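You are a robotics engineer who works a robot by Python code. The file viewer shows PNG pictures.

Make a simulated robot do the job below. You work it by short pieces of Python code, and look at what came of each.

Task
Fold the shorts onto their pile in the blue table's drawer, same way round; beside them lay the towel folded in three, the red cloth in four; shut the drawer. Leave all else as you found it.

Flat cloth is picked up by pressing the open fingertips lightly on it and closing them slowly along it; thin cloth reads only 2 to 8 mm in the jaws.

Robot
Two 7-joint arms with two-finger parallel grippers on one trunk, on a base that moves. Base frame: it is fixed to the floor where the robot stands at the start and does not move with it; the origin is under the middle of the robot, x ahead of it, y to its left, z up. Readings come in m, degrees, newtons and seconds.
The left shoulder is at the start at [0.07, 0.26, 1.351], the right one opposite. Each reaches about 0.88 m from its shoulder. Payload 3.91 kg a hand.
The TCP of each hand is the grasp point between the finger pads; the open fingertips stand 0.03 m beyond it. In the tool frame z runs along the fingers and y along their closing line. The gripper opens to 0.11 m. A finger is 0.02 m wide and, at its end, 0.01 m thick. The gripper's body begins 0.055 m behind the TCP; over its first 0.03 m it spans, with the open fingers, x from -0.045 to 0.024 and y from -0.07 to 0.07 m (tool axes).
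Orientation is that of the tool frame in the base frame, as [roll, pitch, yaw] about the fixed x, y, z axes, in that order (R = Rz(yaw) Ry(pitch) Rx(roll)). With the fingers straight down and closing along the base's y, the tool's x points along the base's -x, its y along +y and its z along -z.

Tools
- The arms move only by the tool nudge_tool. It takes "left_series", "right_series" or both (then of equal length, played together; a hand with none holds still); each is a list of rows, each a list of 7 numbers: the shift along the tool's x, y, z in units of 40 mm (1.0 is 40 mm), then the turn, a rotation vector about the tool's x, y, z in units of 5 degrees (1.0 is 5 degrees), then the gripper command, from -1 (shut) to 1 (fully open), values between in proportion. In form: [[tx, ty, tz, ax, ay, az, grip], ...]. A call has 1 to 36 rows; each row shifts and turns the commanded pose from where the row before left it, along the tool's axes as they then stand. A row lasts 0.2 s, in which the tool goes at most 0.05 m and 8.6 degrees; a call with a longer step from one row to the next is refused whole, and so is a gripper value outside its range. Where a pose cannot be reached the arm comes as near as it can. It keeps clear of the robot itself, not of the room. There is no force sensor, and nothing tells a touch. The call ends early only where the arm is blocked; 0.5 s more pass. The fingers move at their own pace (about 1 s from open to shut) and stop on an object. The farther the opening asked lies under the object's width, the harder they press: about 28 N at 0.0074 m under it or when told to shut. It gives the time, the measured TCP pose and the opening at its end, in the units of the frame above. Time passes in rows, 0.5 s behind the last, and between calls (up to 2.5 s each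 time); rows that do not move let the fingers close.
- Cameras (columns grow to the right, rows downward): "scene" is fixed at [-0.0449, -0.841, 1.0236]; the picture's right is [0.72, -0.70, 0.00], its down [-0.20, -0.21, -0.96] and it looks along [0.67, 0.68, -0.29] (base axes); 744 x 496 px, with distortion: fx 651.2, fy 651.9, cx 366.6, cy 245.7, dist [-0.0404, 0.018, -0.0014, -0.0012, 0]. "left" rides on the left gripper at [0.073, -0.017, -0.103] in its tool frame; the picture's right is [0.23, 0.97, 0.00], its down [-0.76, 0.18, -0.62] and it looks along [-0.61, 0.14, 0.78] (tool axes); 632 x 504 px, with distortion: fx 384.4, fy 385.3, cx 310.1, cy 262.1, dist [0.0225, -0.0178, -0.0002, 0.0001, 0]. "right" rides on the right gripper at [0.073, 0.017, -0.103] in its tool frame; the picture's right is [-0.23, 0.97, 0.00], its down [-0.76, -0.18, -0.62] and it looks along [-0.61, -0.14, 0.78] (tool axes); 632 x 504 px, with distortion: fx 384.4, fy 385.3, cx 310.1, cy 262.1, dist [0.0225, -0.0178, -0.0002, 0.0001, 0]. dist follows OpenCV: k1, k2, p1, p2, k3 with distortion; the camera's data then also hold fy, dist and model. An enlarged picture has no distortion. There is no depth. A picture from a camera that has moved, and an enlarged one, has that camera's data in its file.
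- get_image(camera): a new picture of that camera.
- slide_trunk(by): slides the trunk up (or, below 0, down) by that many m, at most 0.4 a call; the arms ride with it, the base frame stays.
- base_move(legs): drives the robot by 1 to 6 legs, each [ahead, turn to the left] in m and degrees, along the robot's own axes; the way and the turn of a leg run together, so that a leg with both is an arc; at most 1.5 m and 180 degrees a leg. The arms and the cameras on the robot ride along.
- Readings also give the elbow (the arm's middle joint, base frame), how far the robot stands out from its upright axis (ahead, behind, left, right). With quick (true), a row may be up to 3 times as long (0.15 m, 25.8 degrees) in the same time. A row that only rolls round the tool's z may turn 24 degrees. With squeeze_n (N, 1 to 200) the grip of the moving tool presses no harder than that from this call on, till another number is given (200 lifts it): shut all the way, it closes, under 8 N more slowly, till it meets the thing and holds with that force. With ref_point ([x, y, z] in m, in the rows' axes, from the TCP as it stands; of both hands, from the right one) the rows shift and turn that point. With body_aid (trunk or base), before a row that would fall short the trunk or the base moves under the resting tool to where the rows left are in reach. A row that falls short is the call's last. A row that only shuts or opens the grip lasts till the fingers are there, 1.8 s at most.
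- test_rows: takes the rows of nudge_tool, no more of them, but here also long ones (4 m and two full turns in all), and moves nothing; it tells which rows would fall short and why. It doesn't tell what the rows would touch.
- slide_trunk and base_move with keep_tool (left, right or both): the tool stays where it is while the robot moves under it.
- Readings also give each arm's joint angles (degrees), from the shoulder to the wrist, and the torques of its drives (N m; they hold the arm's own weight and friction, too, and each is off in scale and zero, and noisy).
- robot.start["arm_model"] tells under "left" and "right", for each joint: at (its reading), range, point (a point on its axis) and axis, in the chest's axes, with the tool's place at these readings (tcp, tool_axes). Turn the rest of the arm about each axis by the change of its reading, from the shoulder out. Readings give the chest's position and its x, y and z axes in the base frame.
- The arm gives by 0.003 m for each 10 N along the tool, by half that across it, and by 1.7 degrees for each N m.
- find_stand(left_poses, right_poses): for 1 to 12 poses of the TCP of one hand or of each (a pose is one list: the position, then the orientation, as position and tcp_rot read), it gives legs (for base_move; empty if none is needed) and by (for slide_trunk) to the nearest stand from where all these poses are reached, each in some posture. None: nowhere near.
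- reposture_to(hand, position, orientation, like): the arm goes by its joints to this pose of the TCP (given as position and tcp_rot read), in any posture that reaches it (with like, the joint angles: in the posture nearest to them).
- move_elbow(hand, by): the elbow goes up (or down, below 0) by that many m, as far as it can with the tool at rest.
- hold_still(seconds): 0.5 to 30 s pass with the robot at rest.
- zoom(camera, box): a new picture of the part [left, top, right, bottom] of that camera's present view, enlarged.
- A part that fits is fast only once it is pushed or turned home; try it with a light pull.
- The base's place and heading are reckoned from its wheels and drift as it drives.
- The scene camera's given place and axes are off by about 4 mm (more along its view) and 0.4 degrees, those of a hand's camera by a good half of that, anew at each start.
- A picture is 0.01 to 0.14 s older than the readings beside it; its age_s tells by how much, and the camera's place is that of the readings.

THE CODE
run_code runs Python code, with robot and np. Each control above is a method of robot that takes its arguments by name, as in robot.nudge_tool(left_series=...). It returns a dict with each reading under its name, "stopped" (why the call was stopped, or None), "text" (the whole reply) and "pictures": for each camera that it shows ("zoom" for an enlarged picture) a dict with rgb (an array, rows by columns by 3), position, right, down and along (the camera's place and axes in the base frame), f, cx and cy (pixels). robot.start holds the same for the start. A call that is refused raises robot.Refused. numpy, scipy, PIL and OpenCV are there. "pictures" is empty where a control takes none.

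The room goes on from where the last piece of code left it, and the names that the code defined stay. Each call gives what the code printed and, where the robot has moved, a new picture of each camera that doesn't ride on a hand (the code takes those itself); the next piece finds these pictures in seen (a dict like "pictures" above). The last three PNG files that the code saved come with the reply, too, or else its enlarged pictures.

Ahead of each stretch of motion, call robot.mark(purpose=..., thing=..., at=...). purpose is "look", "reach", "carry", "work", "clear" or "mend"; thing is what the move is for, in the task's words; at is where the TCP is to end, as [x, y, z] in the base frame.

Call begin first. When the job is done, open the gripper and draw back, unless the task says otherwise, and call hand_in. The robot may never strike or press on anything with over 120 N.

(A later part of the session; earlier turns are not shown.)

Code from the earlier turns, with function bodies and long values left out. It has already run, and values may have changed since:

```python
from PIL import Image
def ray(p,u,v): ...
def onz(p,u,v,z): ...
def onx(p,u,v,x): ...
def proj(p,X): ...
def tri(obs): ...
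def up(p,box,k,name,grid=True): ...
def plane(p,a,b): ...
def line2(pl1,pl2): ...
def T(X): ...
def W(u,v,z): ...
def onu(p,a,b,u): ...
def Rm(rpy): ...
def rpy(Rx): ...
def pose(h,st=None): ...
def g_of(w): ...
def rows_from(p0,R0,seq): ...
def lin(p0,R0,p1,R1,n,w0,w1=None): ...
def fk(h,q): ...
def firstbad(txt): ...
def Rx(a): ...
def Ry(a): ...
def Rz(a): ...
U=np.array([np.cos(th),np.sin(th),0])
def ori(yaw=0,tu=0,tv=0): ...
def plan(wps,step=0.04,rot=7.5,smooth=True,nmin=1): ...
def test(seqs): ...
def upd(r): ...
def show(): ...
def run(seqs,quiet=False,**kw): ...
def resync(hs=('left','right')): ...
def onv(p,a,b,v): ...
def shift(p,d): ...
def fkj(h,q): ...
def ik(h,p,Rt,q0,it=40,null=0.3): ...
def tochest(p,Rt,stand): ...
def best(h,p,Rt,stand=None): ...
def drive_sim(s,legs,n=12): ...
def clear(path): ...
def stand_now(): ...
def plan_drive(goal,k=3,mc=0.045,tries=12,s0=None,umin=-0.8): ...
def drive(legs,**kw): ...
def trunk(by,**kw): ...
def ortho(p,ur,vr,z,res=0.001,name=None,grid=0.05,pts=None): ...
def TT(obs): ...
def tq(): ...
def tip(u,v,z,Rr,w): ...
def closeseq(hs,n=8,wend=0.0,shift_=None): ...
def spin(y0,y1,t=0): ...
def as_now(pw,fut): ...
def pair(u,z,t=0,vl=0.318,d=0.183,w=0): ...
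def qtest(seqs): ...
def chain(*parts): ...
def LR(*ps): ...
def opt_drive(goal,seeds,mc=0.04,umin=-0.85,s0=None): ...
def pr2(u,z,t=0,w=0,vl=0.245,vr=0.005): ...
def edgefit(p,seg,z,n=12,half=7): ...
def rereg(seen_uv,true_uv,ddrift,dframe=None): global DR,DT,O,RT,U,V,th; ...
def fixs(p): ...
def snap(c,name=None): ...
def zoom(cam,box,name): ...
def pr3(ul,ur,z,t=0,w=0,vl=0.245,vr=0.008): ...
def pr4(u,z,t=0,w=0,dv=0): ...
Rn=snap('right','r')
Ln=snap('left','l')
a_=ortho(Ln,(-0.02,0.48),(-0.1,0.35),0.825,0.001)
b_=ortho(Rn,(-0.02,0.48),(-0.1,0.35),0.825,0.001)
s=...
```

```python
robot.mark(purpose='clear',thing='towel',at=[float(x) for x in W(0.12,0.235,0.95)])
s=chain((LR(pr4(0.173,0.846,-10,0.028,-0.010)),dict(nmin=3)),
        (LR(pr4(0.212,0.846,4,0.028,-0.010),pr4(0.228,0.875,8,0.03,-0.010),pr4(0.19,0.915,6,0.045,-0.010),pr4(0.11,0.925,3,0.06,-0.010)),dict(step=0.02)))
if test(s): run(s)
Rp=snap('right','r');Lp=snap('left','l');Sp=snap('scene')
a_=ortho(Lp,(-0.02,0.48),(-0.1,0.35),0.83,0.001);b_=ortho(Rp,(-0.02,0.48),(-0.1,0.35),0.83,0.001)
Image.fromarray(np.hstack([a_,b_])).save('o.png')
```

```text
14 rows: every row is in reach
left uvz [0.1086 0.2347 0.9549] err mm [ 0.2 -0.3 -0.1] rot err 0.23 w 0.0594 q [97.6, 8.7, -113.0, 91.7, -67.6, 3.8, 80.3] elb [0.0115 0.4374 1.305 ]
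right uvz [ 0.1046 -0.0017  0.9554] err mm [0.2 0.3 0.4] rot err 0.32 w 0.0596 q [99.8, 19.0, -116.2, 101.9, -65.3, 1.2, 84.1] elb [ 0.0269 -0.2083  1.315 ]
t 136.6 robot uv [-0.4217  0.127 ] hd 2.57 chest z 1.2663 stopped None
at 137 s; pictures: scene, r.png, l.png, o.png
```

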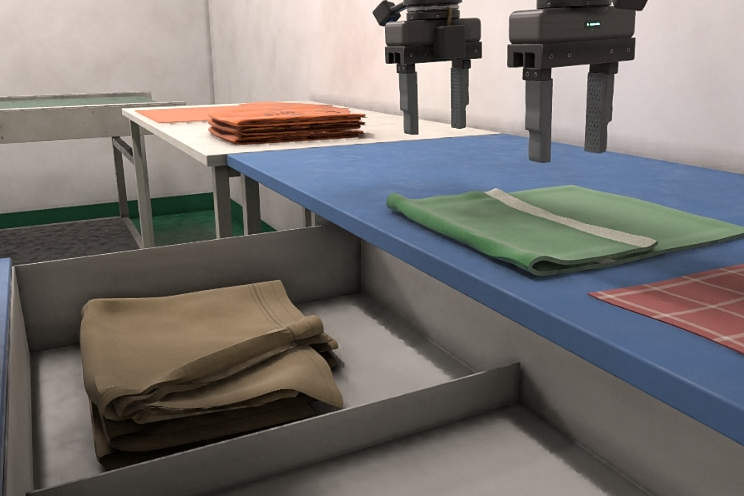

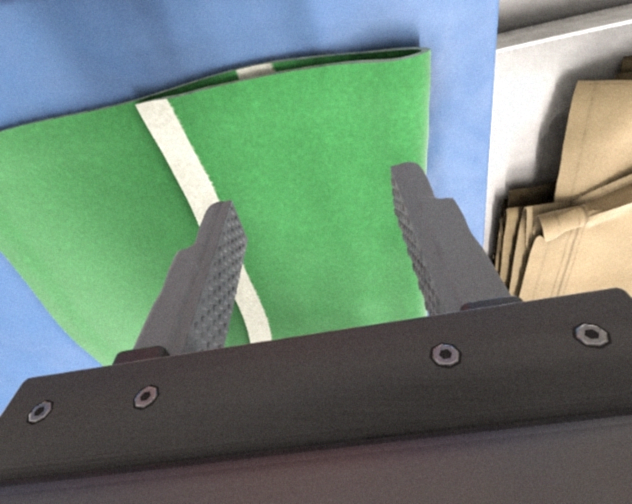

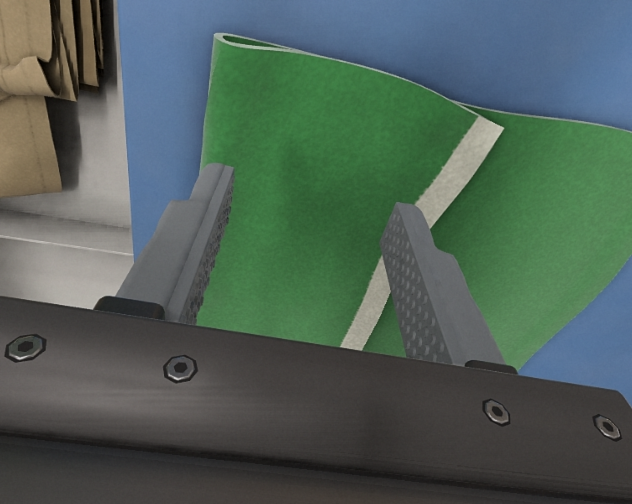

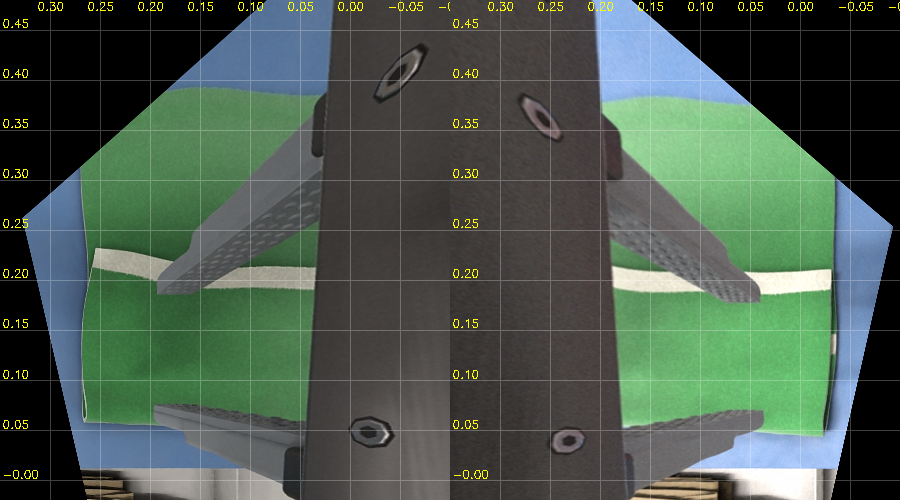

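```python
print(T(onz(Lp,215,36,.83)),T(onz(Lp,203,160,.83)),T(onz(Rp,431,52,.83)),T(onz(Rp,428,150,.83)))
robot.mark(purpose='reach',thing='towel',at=[float(x) for x in W(0.078,0.24,0.855)])
s=plan(LR(pr3(0.080,0.069,0.855,5,0.056,0.238,0.002),pr3(0.080,0.069,0.822,5,0.056,0.238,0.002)),step=0.02)
if test(s): run(s);tq()
Rq=snap('right','r');Lq=snap('left','l');_=zoom('scene',[470,200,620,300],'z')
```

```text
[0.0589 0.2654 0.83  ] [0.0568 0.1969 0.83  ] [ 0.0435 -0.0216  0.83  ] [0.0469 0.0315 0.83  ]
6 rows: every row is in reach
left uvz [0.0768 0.2371 0.8539] err mm [-0.6 -0.9  2. ] rot err 0.46 w 0.0566 q [87.3, 8.3, -118.0, 92.7, -61.2, -9.2, 81.6] elb [0.0118 0.4364 1.232 ]
right uvz [0.0662 0.0024 0.8537] err mm [-0.2  0.4  1.8] rot err 0.23 w 0.0568 q [88.7, 17.0, -121.0, 102.5, -59.3, -12.8, 86.3] elb [ 0.0323 -0.196   1.24  ]
t 138.2 robot uv [-0.4217  0.127 ] hd 2.57 chest z 1.2645 stopped None
tqL [19.25, 0.92, 5.04, 0.16, -0.15, 0.09, -0.04] tqR [18.53, 0.31, 4.76, 0.69, 0.18, 0.22, 0.04]
at 138 s; pictures: scene, r.png, l.png, z.png
```

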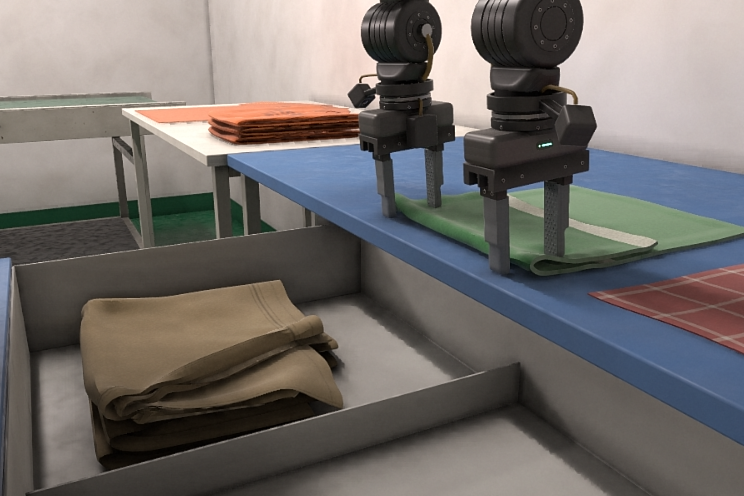

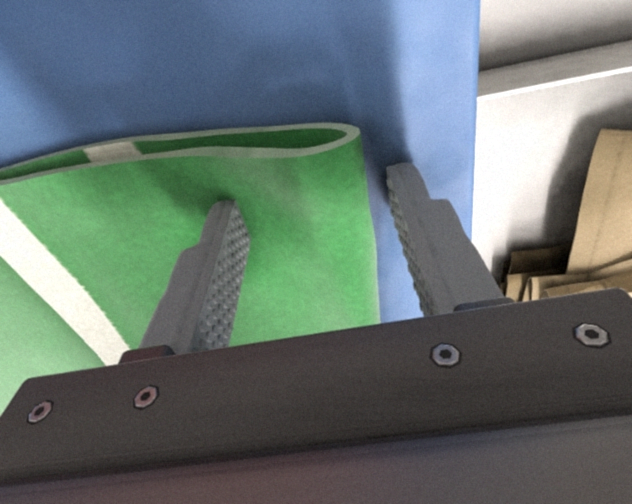

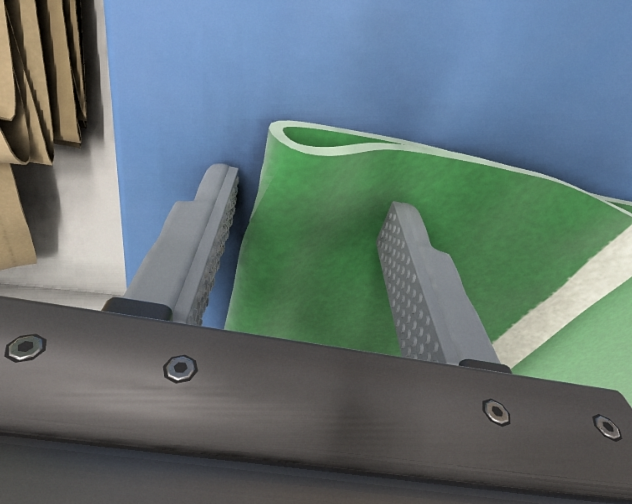

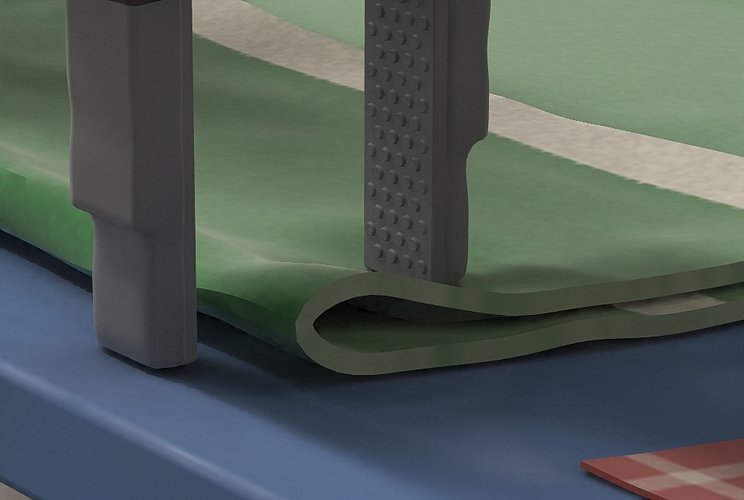

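```python
run(closeseq(['left','right'],9,shift_={h:0.018*U for h in('left','right')}));tq()
Rq=snap('right','r');Lq=snap('left','l');_=zoom('scene',[490,200,680,300],'z')
```

```text
left uvz [0.0938 0.2366 0.8561] err mm [-1.6 -1.4  4.2] rot err 0.23 w 0.0092 q [87.4, 7.8, -117.8, 88.6, -60.9, -7.0, 78.3] elb [0.0128 0.4336 1.232 ]
right uvz [0.0827 0.0032 0.856 ] err mm [-1.7  1.2  4.1] rot err 0.59 w 0.009 q [88.9, 17.0, -120.6, 99.2, -58.7, -11.1, 83.3] elb [ 0.0323 -0.196   1.241 ]
t 140.5 robot uv [-0.4218  0.1269] hd 2.57 chest z 1.2643 stopped None
tqL [17.63, 0.33, 4.59, -0.85, 0.16, -0.26, 0.05] tqR [18.53, 0.96, 3.84, -0.65, -0.16, -0.34, 0.01]
at 140 s; pictures: scene, r.png, l.png, z.png
```

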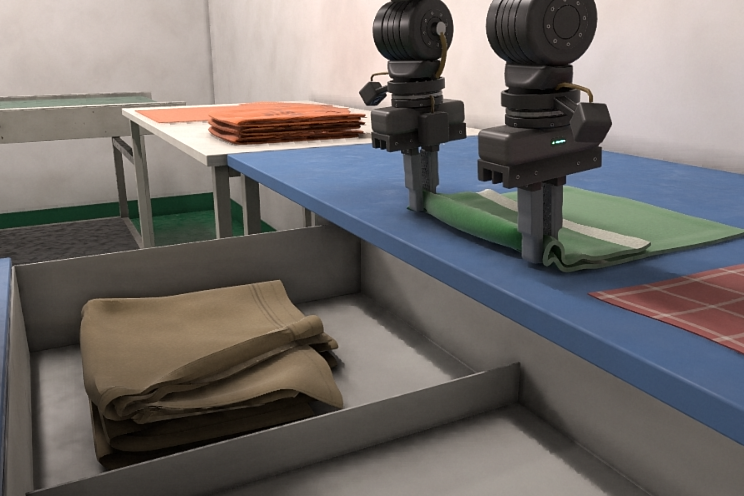

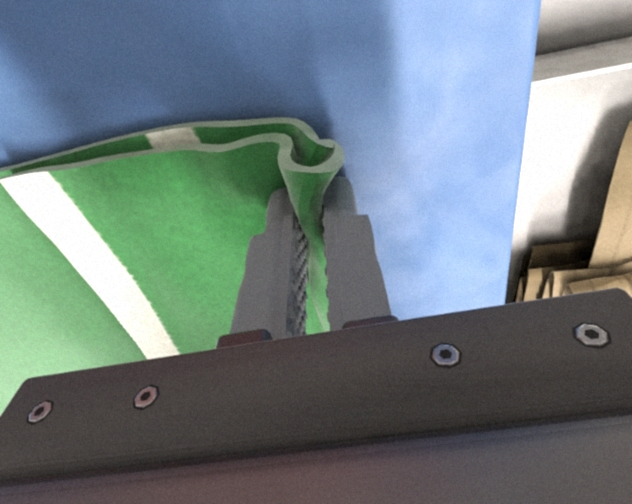

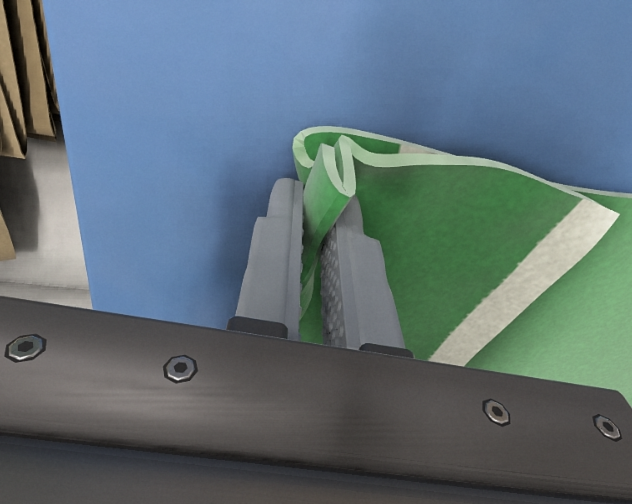

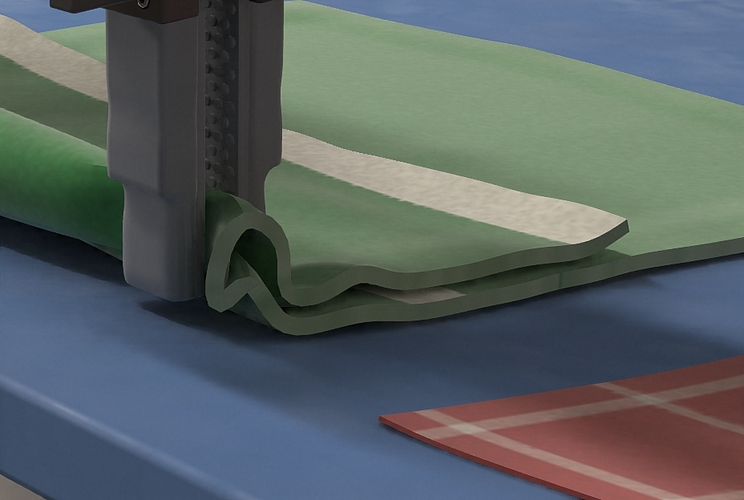

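```python
robot.mark(purpose='carry',thing='towel',at=[float(x) for x in W(-0.065,-0.15,0.72)])
s=plan(LR(pr3(0.10,0.09,0.90,3,0,0.238,0.002),pr3(0.105,0.10,1.15,0,0,0.238,0.002)),step=0.025)
if test(s): run(s)
Rr_=snap('right','r');Lr=snap('left','l')
a_=ortho(Lr,(-0.4,0.5),(-0.5,0.3),0.823,0.0013,name='o')
```

```text
14 rows: every row is in reach
left uvz [0.104  0.2373 1.1802] err mm [-1.  -0.7  0.2] rot err 0.32 w 0.007 q [126.6, 8.0, -115.1, 91.3, -69.6, 35.6, 79.1] elb [-0.0527  0.4306  1.48  ]
right uvz [0.0992 0.002  1.1794] err mm [-0.8 -0.  -0.6] rot err 0.2 w 0.0076 q [127.6, 17.6, -114.9, 100.3, -71.6, 32.8, 82.7] elb [-0.0367 -0.2012  1.48  ]
t 144.5 robot uv [-0.4217  0.127 ] hd 2.57 chest z 1.2649 stopped None
at 145 s; pictures: scene, r.png, l.png, o.png
```

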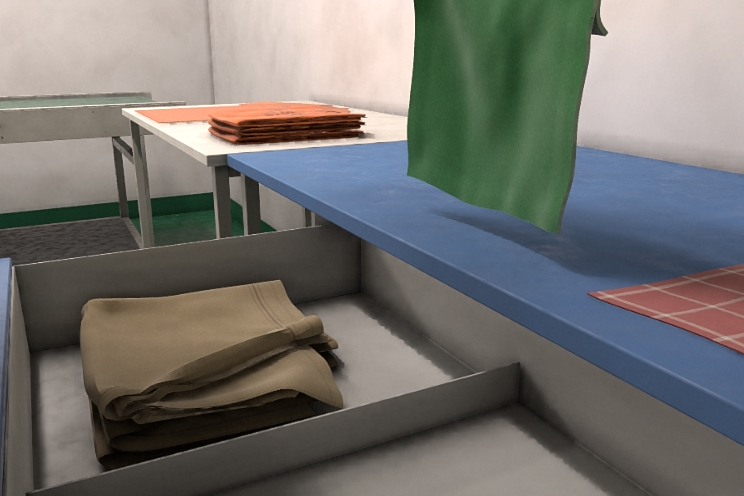

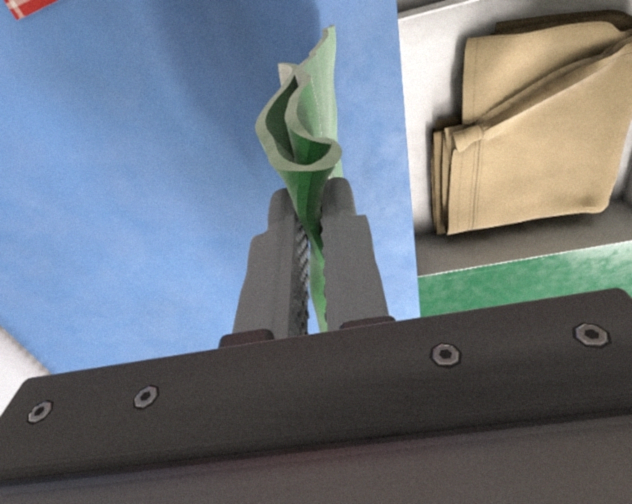

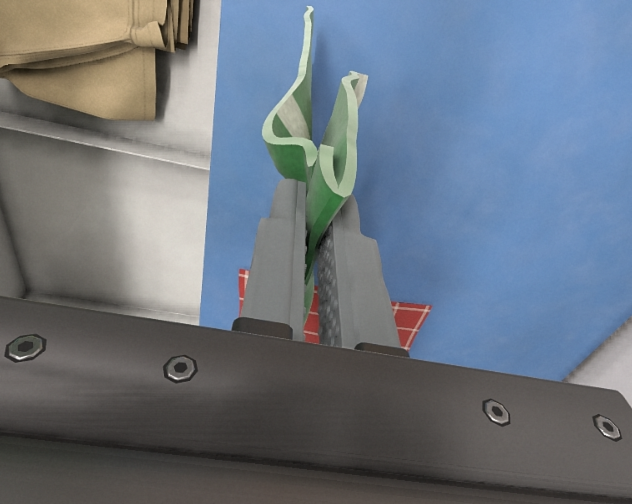

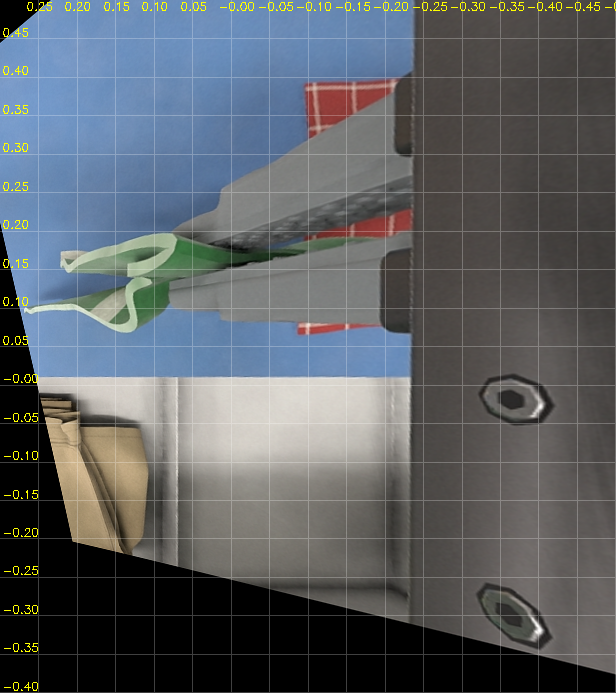

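```python
Sr=snap('scene')
print('bottom L',T(onv(Sr,408,175,0.266)),'R',T(onv(Sr,560,233,-0.033)),'flap R',T(onv(Sr,605,35,-0.028)))
print('floor corner FR',T(onz(Lr,25,296,.663)),'wall foot',T(onz(Lr,198,317,.663)),'divider',T(onz(Lr,5,127,.71)),T(onz(Lr,208,168,.71)))
print('red',T(onz(Lr,239,269,.822)),T(onz(Lr,431,305,.822)),T(onz(Rr_,16,19,.822)))
print('floor z',TT([(Sr,520,403),(Sr,520,403)]) if 0 else '', T(onv(Sr,520,403,0.0)),T(onv(Sr,520,362,0.0)),T(onv(Sr,215,490,0.0)))
def pr5(u,z,t=0,w=0,vl=-0.045): return pr3(u,u-0.006,z,t,w,vl,vl-0.236)
ps=[pr5(-0.19,1.05),pr5(-0.19,0.97),pr5(-0.27,0.90),pr5(-0.35,0.82),pr5(-0.31,0.76,-10),pr5(-0.235,0.69,-25)]
for sd in [(-0.66,0.15,-35),(-0.66,0.05,-28),(-0.70,0.0,-20),(-0.66,-0.05,-15),(-0.68,-0.15,0)]:
    for z in [1.265,1.2]:
        ok,t=qtest(plan({'left':[as_now(p[0],sd+(z,)) for p in ps],'right':[as_now(p[1],sd+(z,)) for p in ps]}))
        print(sd,z,t[:150])
```

```text
bottom L [0.0912 0.266  0.8635] R [ 0.0792 -0.033   0.8614] flap R [ 0.1167 -0.028   1.0354]
floor corner FR [-0.3935 -0.4095  0.663 ] wall foot [-0.0188 -0.3941  0.663 ] divider [-0.3075  0.0111  0.71  ] [-0.0108  0.0127  0.71  ]
red [ 0.0656 -0.0888  0.822 ] [ 0.3908 -0.0959  0.822 ] [ 0.3861 -0.0905  0.822 ]
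floor z  [ 0.077  -0.      0.6682] [0.0725 0.     0.7169] [-0.2449  0.      0.671 ]
(-0.66, 0.15, -35) 1.265 18 rows: right hand would fall short: row 17, 18 (row 17: joint 3 at its end (1 is at the shoulder); short by 0.022 m and 3.0 degrees; the last pose i
(-0.66, 0.15, -35) 1.2 18 rows: right hand would fall short: row 17, 18 (row 17: joint 3 at its end (1 is at the shoulder); short by 0.006 m and 1.0 degrees; the last pose i
(-0.66, 0.05, -28) 1.265 17 rows: right hand would fall short: row 17 (row 17: joint 3 at its end (1 is at the shoulder); short by 0.029 m and 4.0 degrees; another posture of 
(-0.66, 0.05, -28) 1.2 17 rows: right hand would fall short: row 17 (row 17: joint 3 at its end (1 is at the shoulder); short by 0.012 m and 2.0 degrees; another posture of 
(-0.7, 0.0, -20) 1.265 16 rows: right hand would fall short: row 16 (row 16: joint 3 at its end (1 is at the shoulder); short by 0.027 m and 4.0 degrees; another posture of 
(-0.7, 0.0, -20) 1.2 16 rows: right hand would fall short: row 16 (row 16: joint 3 at its end (1 is at the shoulder); short by 0.01 m and 1.0 degrees; another posture of t
(-0.66, -0.05, -15) 1.265 16 rows: every row is in reach
(-0.66, -0.05, -15) 1.2 16 rows: every row is in reach
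(-0.68, -0.15, 0) 1.265 15 rows: every row is in reach
(-0.68, -0.15, 0) 1.2 14 rows: every row is in reach
at 147 s; pictures: scene
```

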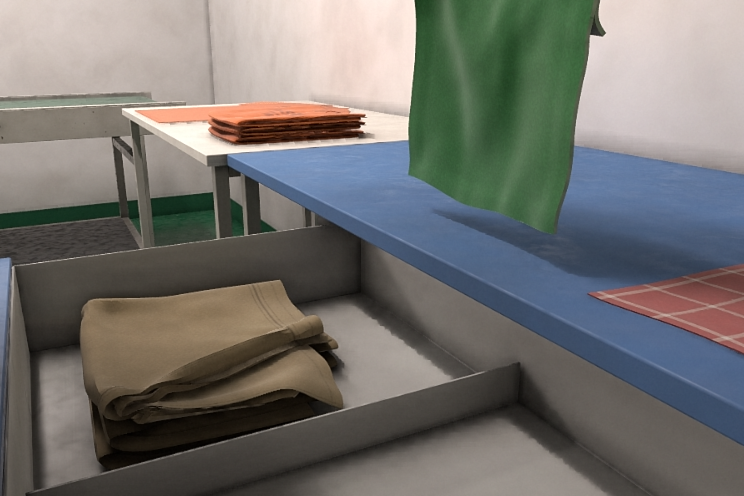

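```python
goalD=np.array([-0.665,-0.07,-13])
lg=opt_drive(goalD,[[(-0.1,0),(-0.2,65),(-0.05,-80)],[(-0.15,55),(-0.15,0),(-0.0,-70)]],mc=0.03,umin=-0.78)
```

```text
True 0.684 [[-0.1322, 48.36], [-0.2142, -16.61], [0.0297, -47.31]] end [ -0.665  -0.07  -12.99 ] clear 0.025 umin -0.693
True 0.684 [[-0.1322, 48.36], [-0.2142, -16.61], [0.0297, -47.32]] end [ -0.665  -0.07  -13.   ] clear 0.025 umin -0.693
at 147 s; pictures: none, as the robot has not moved
```

```python
s1=drive_sim(stand_now(),[(-0.05,0)])[-1]
lg=[[-0.05,0.0]]+opt_drive(goalD,[[(-0.1,50),(-0.2,-15),(0.03,-50)]],mc=0.045,umin=-0.78,s0=s1)
drive(lg)
s=plan(LR(pr5(-0.19,1.02)),step=0.025,rot=5)
if test(s): run(s)
Rs=snap('right','r');Ls=snap('left','l')
```

```text
True 0.706 [[-0.0995, 50.61], [-0.2285, -16.51], [0.0559, -49.66]] end [ -0.665  -0.07  -12.99 ] clear 0.045 umin -0.718
left uvz [-0.135  -0.116   1.1796] err mm [0. 0. 0.] rot err 0.0 w 0.007 q [126.4, 7.7, -115.1, 91.0, -70.0, 35.8, 78.8] elb [-0.2293  0.1117  1.479 ]
right uvz [-0.2079 -0.3408  1.1798] err mm [0. 0. 0.] rot err 0.0 w 0.0073 q [127.5, 17.8, -114.7, 100.3, -71.7, 32.8, 82.6] elb [-0.3968 -0.4984  1.479 ]
t 153.5 robot uv [-0.67   -0.0663] hd -14.23 chest z 1.2649 stopped None
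7 rows: every row is in reach
left uvz [-0.1896 -0.0452  1.0497] err mm [ 0.4 -0.2 -0.3] rot err 0.36 w 0.007 q [114.0, 19.0, -114.6, 116.5, -65.5, 13.5, 109.5] elb [-0.1846  0.1763  1.402 ]
right uvz [-0.1955 -0.2808  1.05  ] err mm [0.5 0.2 0. ] rot err 0.3 w 0.0073 q [113.7, 9.4, -117.7, 100.2, -62.8, 19.2, 75.6] elb [-0.3342 -0.4584  1.404 ]
t 156.0 robot uv [-0.67   -0.0663] hd -14.23 chest z 1.265 stopped None
at 157 s; pictures: scene, r.png, l.png
```

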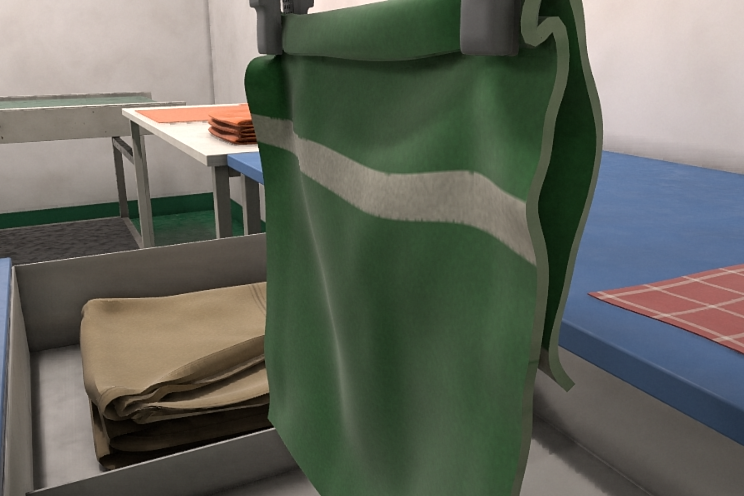

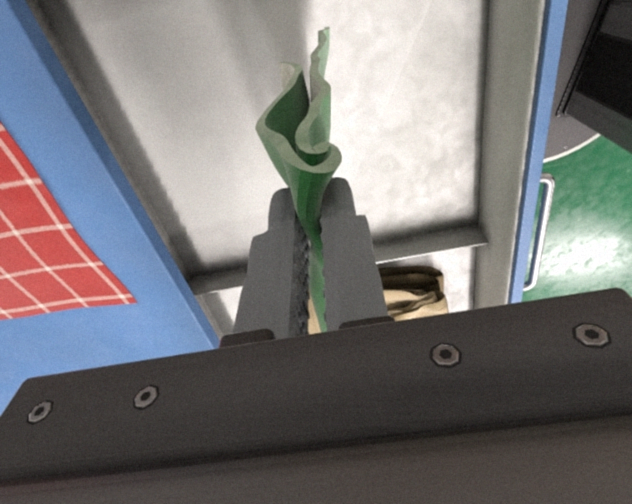

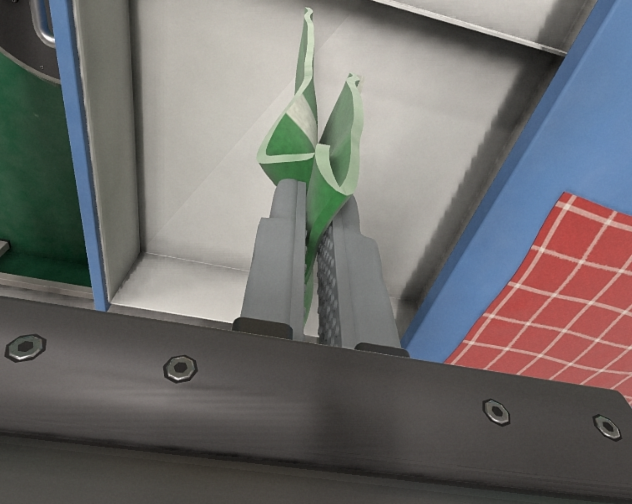

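```python
print('red FL',TT([(Ls,564,192),(Rs,137,302)]),T(onz(Ls,564,192,.822)),T(onz(Rs,137,302,.822)))
print('divider back foot',TT([(Ls,562,58),(Rs,188,278)]))
for z in [0.668]:
    print('front-right floor',T(onz(Ls,143,252,z)),'front-left floor',T(onz(Rs,478,220,z)),'front foot',T(onz(Ls,130,5,z)),T(onz(Rs,488,5,z)),'div foot',T(onz(Rs,380,240,z)),T(onz(Rs,190,277,z)),T(onz(Ls,560,58,z)),'right wall foot',T(onz(Ls,243,270,z)))
for nm,p,seg in [('Ls',Ls,[(594,5),(412,345)]),('Rs',Rs,[(25,8),(222,340)])]:
    e=edgefit(p,seg,0.797,half=6);f=np.polyfit(e[:,1],e[:,0],1);print(nm,'slope deg',np.degrees(f[0]),'u at v',e[:,1].mean(),e[:,0].mean())
print('bottom corners',T(onv(Ls,308,10,-0.017)),T(onz(Ls,308,10,0.733)),T(onz(Rs,325,28,0.732)))
a_=ortho(Ls,(-0.45,0.45),(-0.5,0.05),0.822,0.0013);b_=ortho(Rs,(-0.45,0.45),(-0.5,0.05),0.822,0.0013)
Image.fromarray(np.hstack([a_,b_])).save('o.png')
```

```text
red FL (array([ 0.0629, -0.0884,  0.8253]), array([2.6, 2.6])) [ 0.069  -0.0901  0.822 ] [ 0.0622 -0.087   0.822 ]
divider back foot (array([0.0813, 0.0032, 0.6746]), array([3.9, 3.9]))
front-right floor [-0.3816 -0.3878  0.668 ] front-left floor [-0.3838  0.0016  0.668 ] front foot [-0.3825 -0.0556  0.668 ] [-0.385  -0.2695  0.668 ] div foot [-0.2389  0.0039  0.668 ] [0.0765 0.0053 0.668 ] [0.0877 0.0023 0.668 ] right wall foot [-0.2239 -0.3887  0.668 ]
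Ls slope deg -2.52399681661008 u at v -0.11873819356200556 0.0182779026951212
Rs slope deg 0.5240137721884961 u at v -0.20798032811119901 0.0067622878655113
bottom corners [-0.1995 -0.017   0.673 ] [-0.2004 -0.0114  0.733 ] [-0.2142 -0.2976  0.732 ]
at 157 s; pictures: o.png
```

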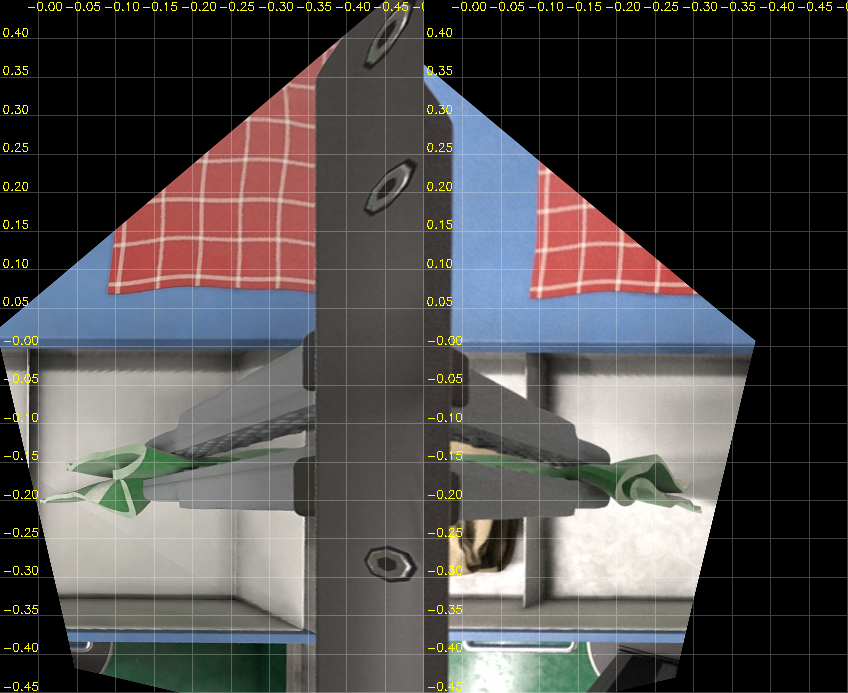

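```python
def pr5(u,z,t=0,w=0,vl=-0.048): return pr3(u+0.002,u,z,t,w,vl,vl-0.236)
s=plan(LR(pr5(-0.172,0.975),pr5(-0.205,0.943),pr5(-0.275,0.885),pr5(-0.342,0.822)),step=0.02)
if test(s): run(s)
Rt=snap('right','r');Lt=snap('left','l')
a_=ortho(Lt,(-0.42,0.0),(-0.4,0.05),0.673,0.001);b_=ortho(Rt,(-0.42,0.0),(-0.4,0.05),0.673,0.001)
Image.fromarray(np.hstack([a_,b_])).save('o.png')
```

```text
14 rows: every row is in reach
left uvz [-0.3392 -0.0491  0.8522] err mm [ 0.8 -1.1  0.2] rot err 0.28 w 0.007 q [87.0, 4.3, -124.9, 126.1, -62.0, -22.1, 131.3] elb [-0.172   0.0761  1.227 ]
right uvz [-0.342  -0.2844  0.8522] err mm [ 0.  -0.4  0.2] rot err 0.21 w 0.0073 q [89.9, 11.6, -126.5, 119.8, -57.3, -17.1, 88.9] elb [-0.3143 -0.4801  1.245 ]
t 161.9 robot uv [-0.67   -0.0663] hd -14.23 chest z 1.264 stopped None
at 162 s; pictures: scene, r.png, l.png, o.png
```

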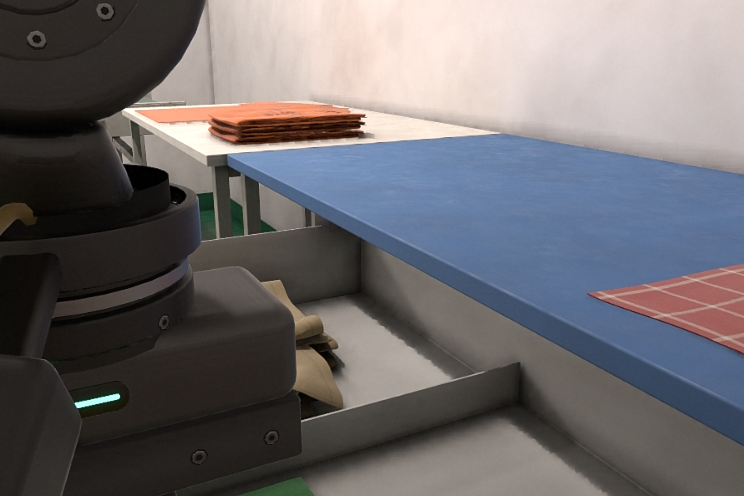

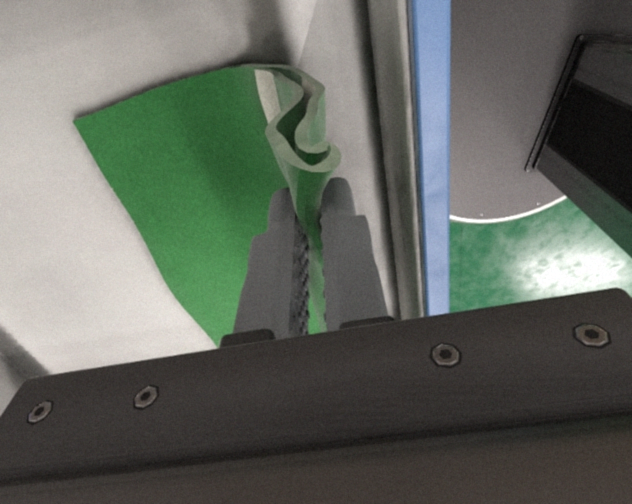

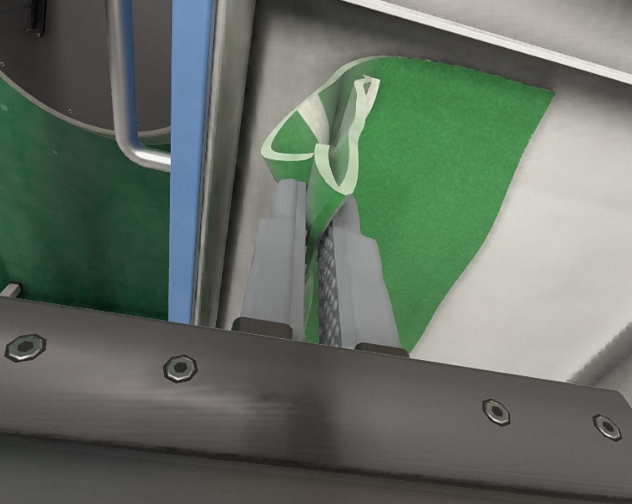

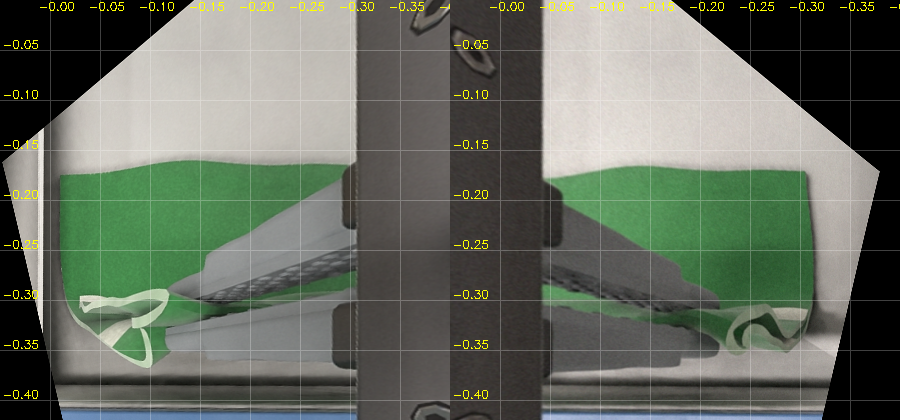

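```python
robot.mark(purpose='work',thing='towel',at=[float(x) for x in W(-0.215,-0.048,0.72)])
def pr5(u,z,t=0,w=0,vl=-0.046): return pr3(u,u,z,t,w,vl,vl-0.236)
s=plan(LR(pr5(-0.360,0.834,-3),pr5(-0.364,0.80,-12),pr5(-0.347,0.774,-19),pr5(-0.305,0.742,-23),pr5(-0.262,0.718,-25)),step=0.016,rot=5)
if test(s): run(s)
Ru=snap('right','r');Lu=snap('left','l')
a_=ortho(Lu,(-0.42,0.0),(-0.4,0.05),0.673,0.001);b_=ortho(Ru,(-0.42,0.0),(-0.4,0.05),0.673,0.001)
Image.fromarray(np.hstack([a_,b_])).save('o.png')
```

```text
13 rows: every row is in reach
left uvz [-0.249  -0.0469  0.7455] err mm [ 0.3 -0.9  0.3] rot err 0.23 w 0.007 q [74.2, 11.5, -125.0, 80.3, -52.6, 15.4, 84.4] elb [-0.18    0.1283  1.146 ]
right uvz [-0.2492 -0.2827  0.745 ] err mm [ 0.2 -0.7 -0.2] rot err 0.23 w 0.0073 q [72.6, -4.9, -128.3, 52.2, -67.1, 25.5, 46.5] elb [-0.3114 -0.3694  1.135 ]
t 165.2 robot uv [-0.67   -0.0663] hd -14.23 chest z 1.2656 stopped None
at 165 s; pictures: scene, r.png, l.png, o.png
```

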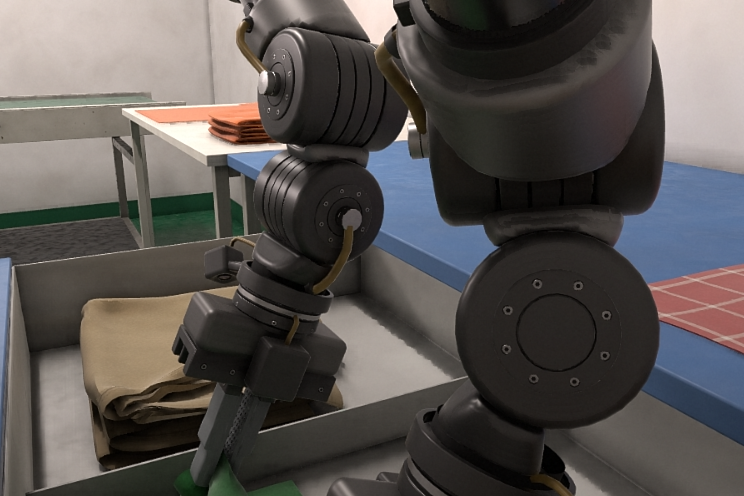

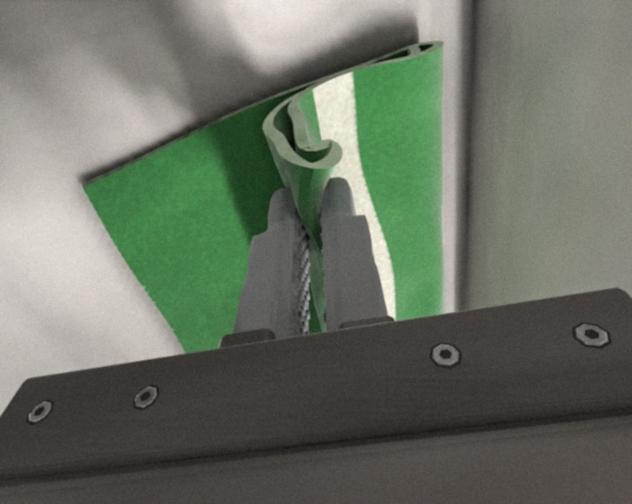

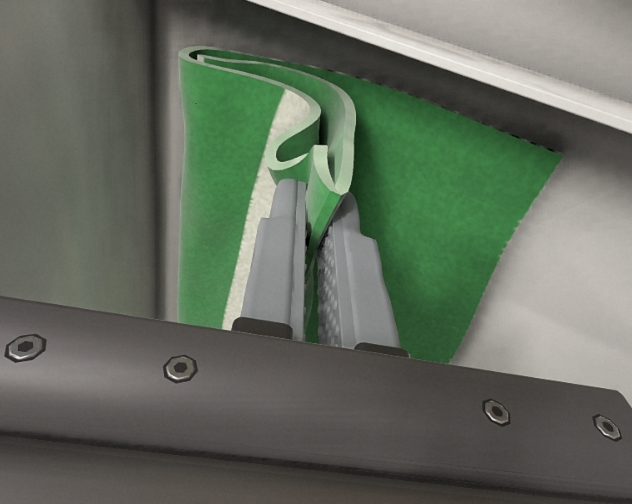

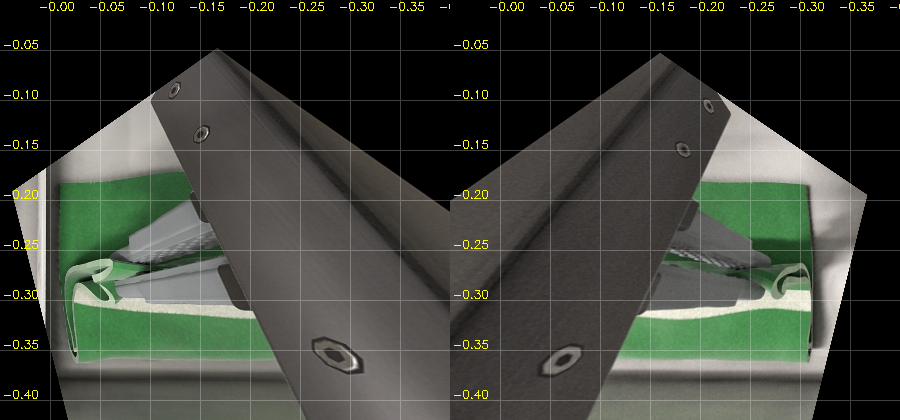

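```python
def pr5(u,z,t=0,w=0,vl=-0.042): return pr3(u,u,z,t,w,vl,vl-0.236)
for t in [28,24,20,16]:
    s=plan(LR(pr5(-0.235,0.705,-t),pr5(-0.214,0.694,-t)),step=0.016,rot=5)
    print(t,end=' ')
    if test(s): run(s);break
Ru=snap('right','r');Lu=snap('left','l')
```

```text
28 4 rows: right hand would fall short: row 3, 4 (row 3: joint 3 at its end (1 is at the shoulder); short by 0.015 m and 1.0 degrees; another posture of the arm reaches the last pose; with body_aid the robot looks for a place from which the rows are in reach)
24 4 rows: right hand would fall short: row 4 (row 4: joint 3 at its end (1 is at the shoulder); short by 0.012 m and 0.0 degrees; another posture of the arm reaches the last pose; with body_aid the robot looks for a place from which the rows are in reach)
20 4 rows: every row is in reach
left uvz [-0.2032 -0.0426  0.7218] err mm [ 0.5 -0.6 -0.4] rot err 0.16 w 0.007 q [72.9, 9.7, -127.1, 70.3, -51.0, 16.1, 78.8] elb [-0.1848  0.1172  1.137 ]
right uvz [-0.2038 -0.2786  0.7222] err mm [-0.1 -0.6  0. ] rot err 0.14 w 0.0073 q [67.1, -14.3, -138.1, 28.0, -64.6, 35.5, 38.2] elb [-0.3239 -0.3072  1.103 ]
t 166.7 robot uv [-0.67   -0.0663] hd -14.23 chest z 1.2652 stopped None
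at 167 s; pictures: scene, r.png, l.png
```

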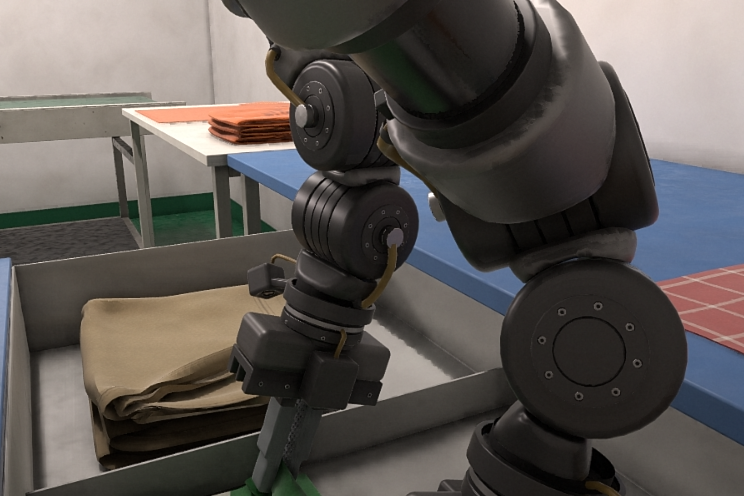

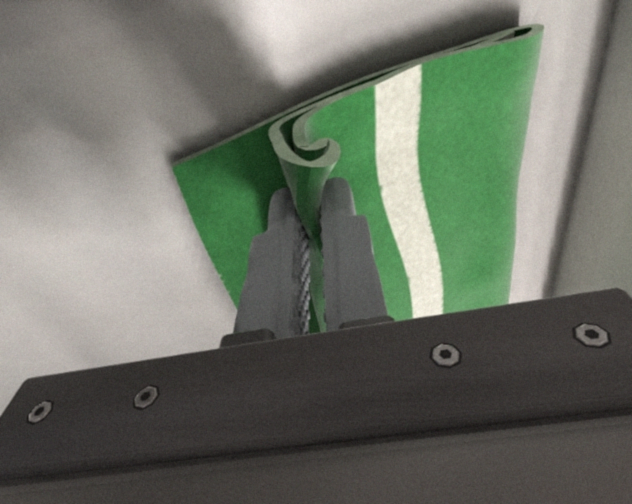

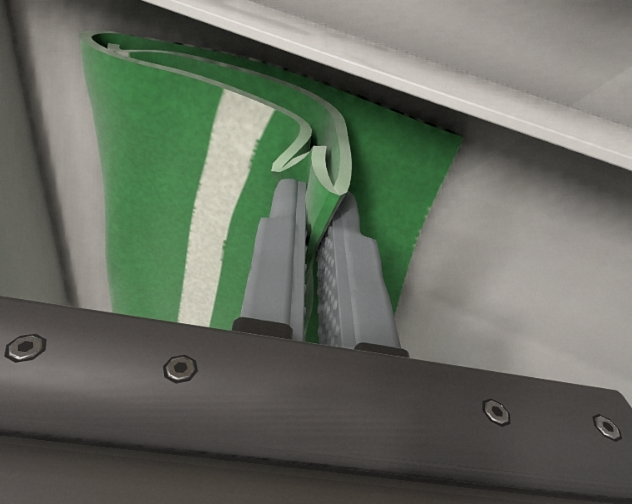

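```python
robot.mark(purpose='clear',thing='towel',at=[float(x) for x in W(-0.22,-0.042,0.96)])
s=chain((LR(pr5(-0.209,0.700,-14,0.03)),dict(nmin=3)),
        (LR(pr5(-0.172,0.699,2,0.03),pr5(-0.158,0.728,6,0.032),pr5(-0.175,0.82,4,0.04),pr5(-0.20,0.93,0,0.045)),dict(step=0.024)))
if test(s): run(s)
Rv=snap('right','r');Lv=snap('left','l')
a_=ortho(Lv,(-0.42,0.05),(-0.42,0.05),0.682,0.001);b_=ortho(Rv,(-0.42,0.05),(-0.42,0.05),0.682,0.001)
Image.fromarray(np.hstack([a_,b_])).save('o.png')
```

```text
16 rows: every row is in reach
left uvz [-0.1996 -0.0425  0.9595] err mm [ 0.4 -0.5 -0.5] rot err 0.2 w 0.0442 q [98.4, 19.5, -111.6, 114.8, -69.8, -0.5, 108.1] elb [-0.1612  0.1726  1.308 ]
right uvz [-0.2001 -0.2785  0.9595] err mm [-0.1 -0.5 -0.5] rot err 0.31 w 0.0454 q [96.8, 11.1, -109.8, 96.9, -70.6, 4.3, 71.3] elb [-0.3124 -0.4732  1.301 ]
t 170.6 robot uv [-0.67   -0.0663] hd -14.23 chest z 1.2664 stopped None
at 171 s; pictures: scene, r.png, l.png, o.png
```

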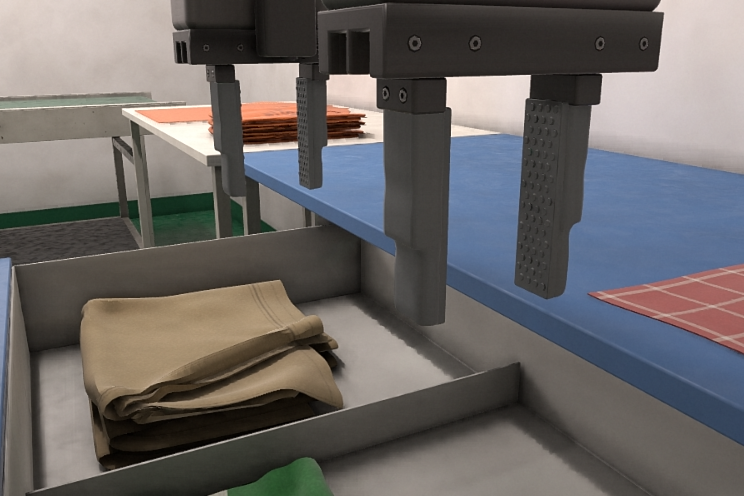

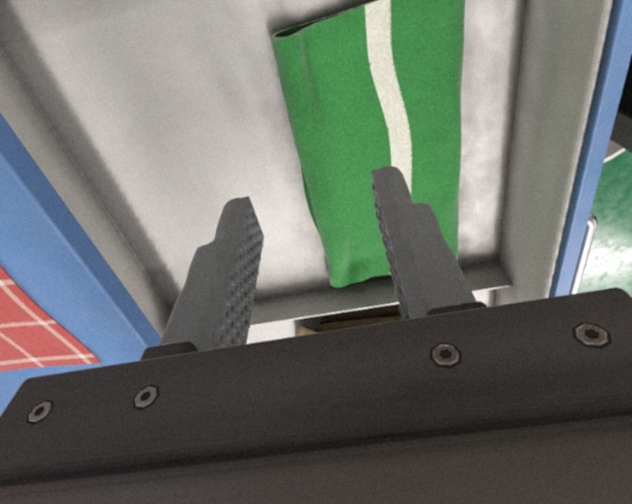

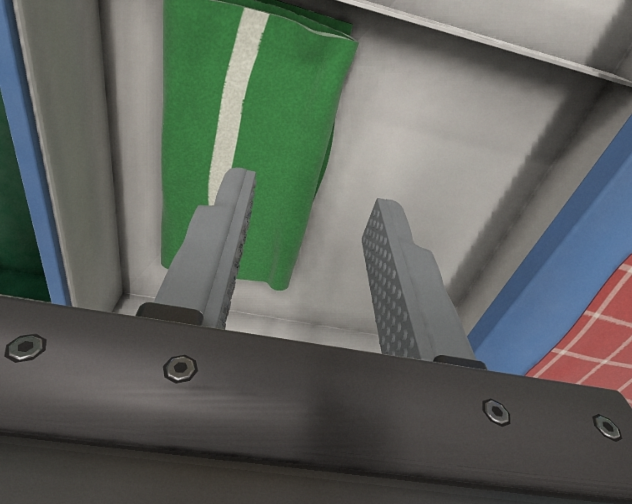

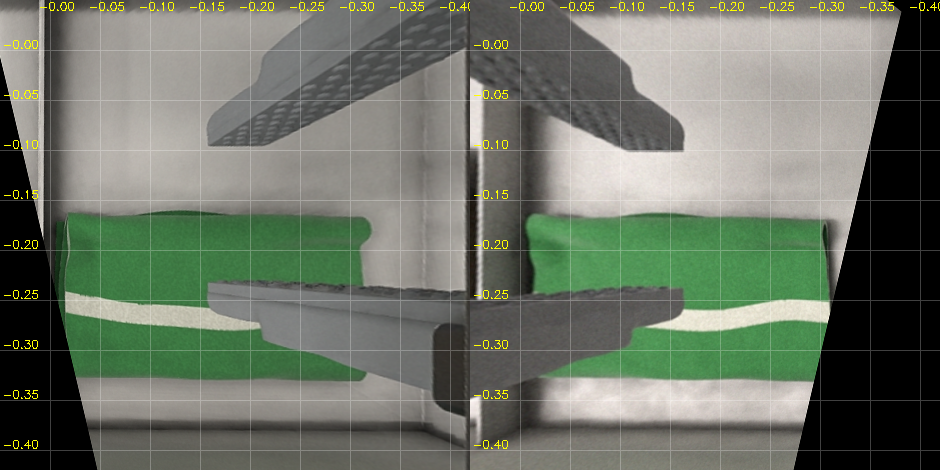

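```python
goalR=np.array([-0.41,-0.25,0])
fut=tuple(goalR)+(1.266,)
def pr6(u,z,t=0,w=0,vl=-0.117,vr=-0.39): return pr3(u,u,z,t,w,vl,vr)
ps=[pr6(0.085,0.82,2),pr6(-0.095,0.865),pr6(0.04,0.94,-5),pr6(0.17,0.835,-15)]
test(plan({'left':[as_now(p[0],fut) for p in ps],'right':[as_now(p[1],fut) for p in ps]}))
lg=opt_drive(goalR,[[(0.15,-45),(0.2,59)],[(0.05,-35),(0.22,0),(0.05,49)]],mc=0.036)
```

```text
20 rows: every row is in reach
False 0.573 [[0.15, -45.0], [0.2, 59.0]] end [-0.3867 -0.2486 -0.23  ] clear 0.013 umin -0.663
False 1.072 [[0.048, -31.34], [-0.1669, -53.98], [0.4674, 99.55]] end [-0.4117 -0.2502  0.    ] clear 0.032 umin -0.681
at 171 s; pictures: scene
```

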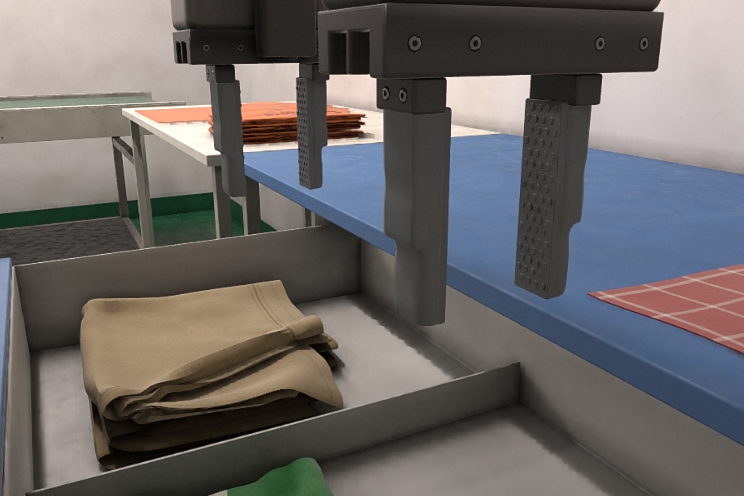

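```python
for g in [(-0.43,-0.25,0),(-0.425,-0.265,0)]:
    lg=opt_drive(np.array(g),[[(0.03,-40),(0.22,0),(0.09,54)],[(0.0,-50),(0.15,10),(0.18,54)]],mc=0.036)
    fut=tuple(g)+(1.266,)
    test(plan({'left':[as_now(p[0],fut) for p in ps],'right':[as_now(p[1],fut) for p in ps]}))
```

```text
True 0.555 [[0.0312, -32.48], [0.152, -4.12], [0.1296, 50.83]] end [-0.43 -0.25 -0.  ] clear 0.036 umin -0.668
True 0.555 [[0.0311, -32.47], [0.1521, -4.11], [0.1295, 50.82]] end [-0.4301 -0.2499  0.01  ] clear 0.036 umin -0.668
21 rows: every row is in reach
True 0.585 [[0.0265, -34.65], [0.161, -3.97], [0.1402, 52.85]] end [-0.425 -0.265 -0.   ] clear 0.036 umin -0.669
True 0.585 [[0.0263, -34.58], [0.1611, -4.08], [0.1403, 52.89]] end [-0.425 -0.265  0.   ] clear 0.036 umin -0.669
21 rows: every row is in reach
at 171 s; pictures: scene
```

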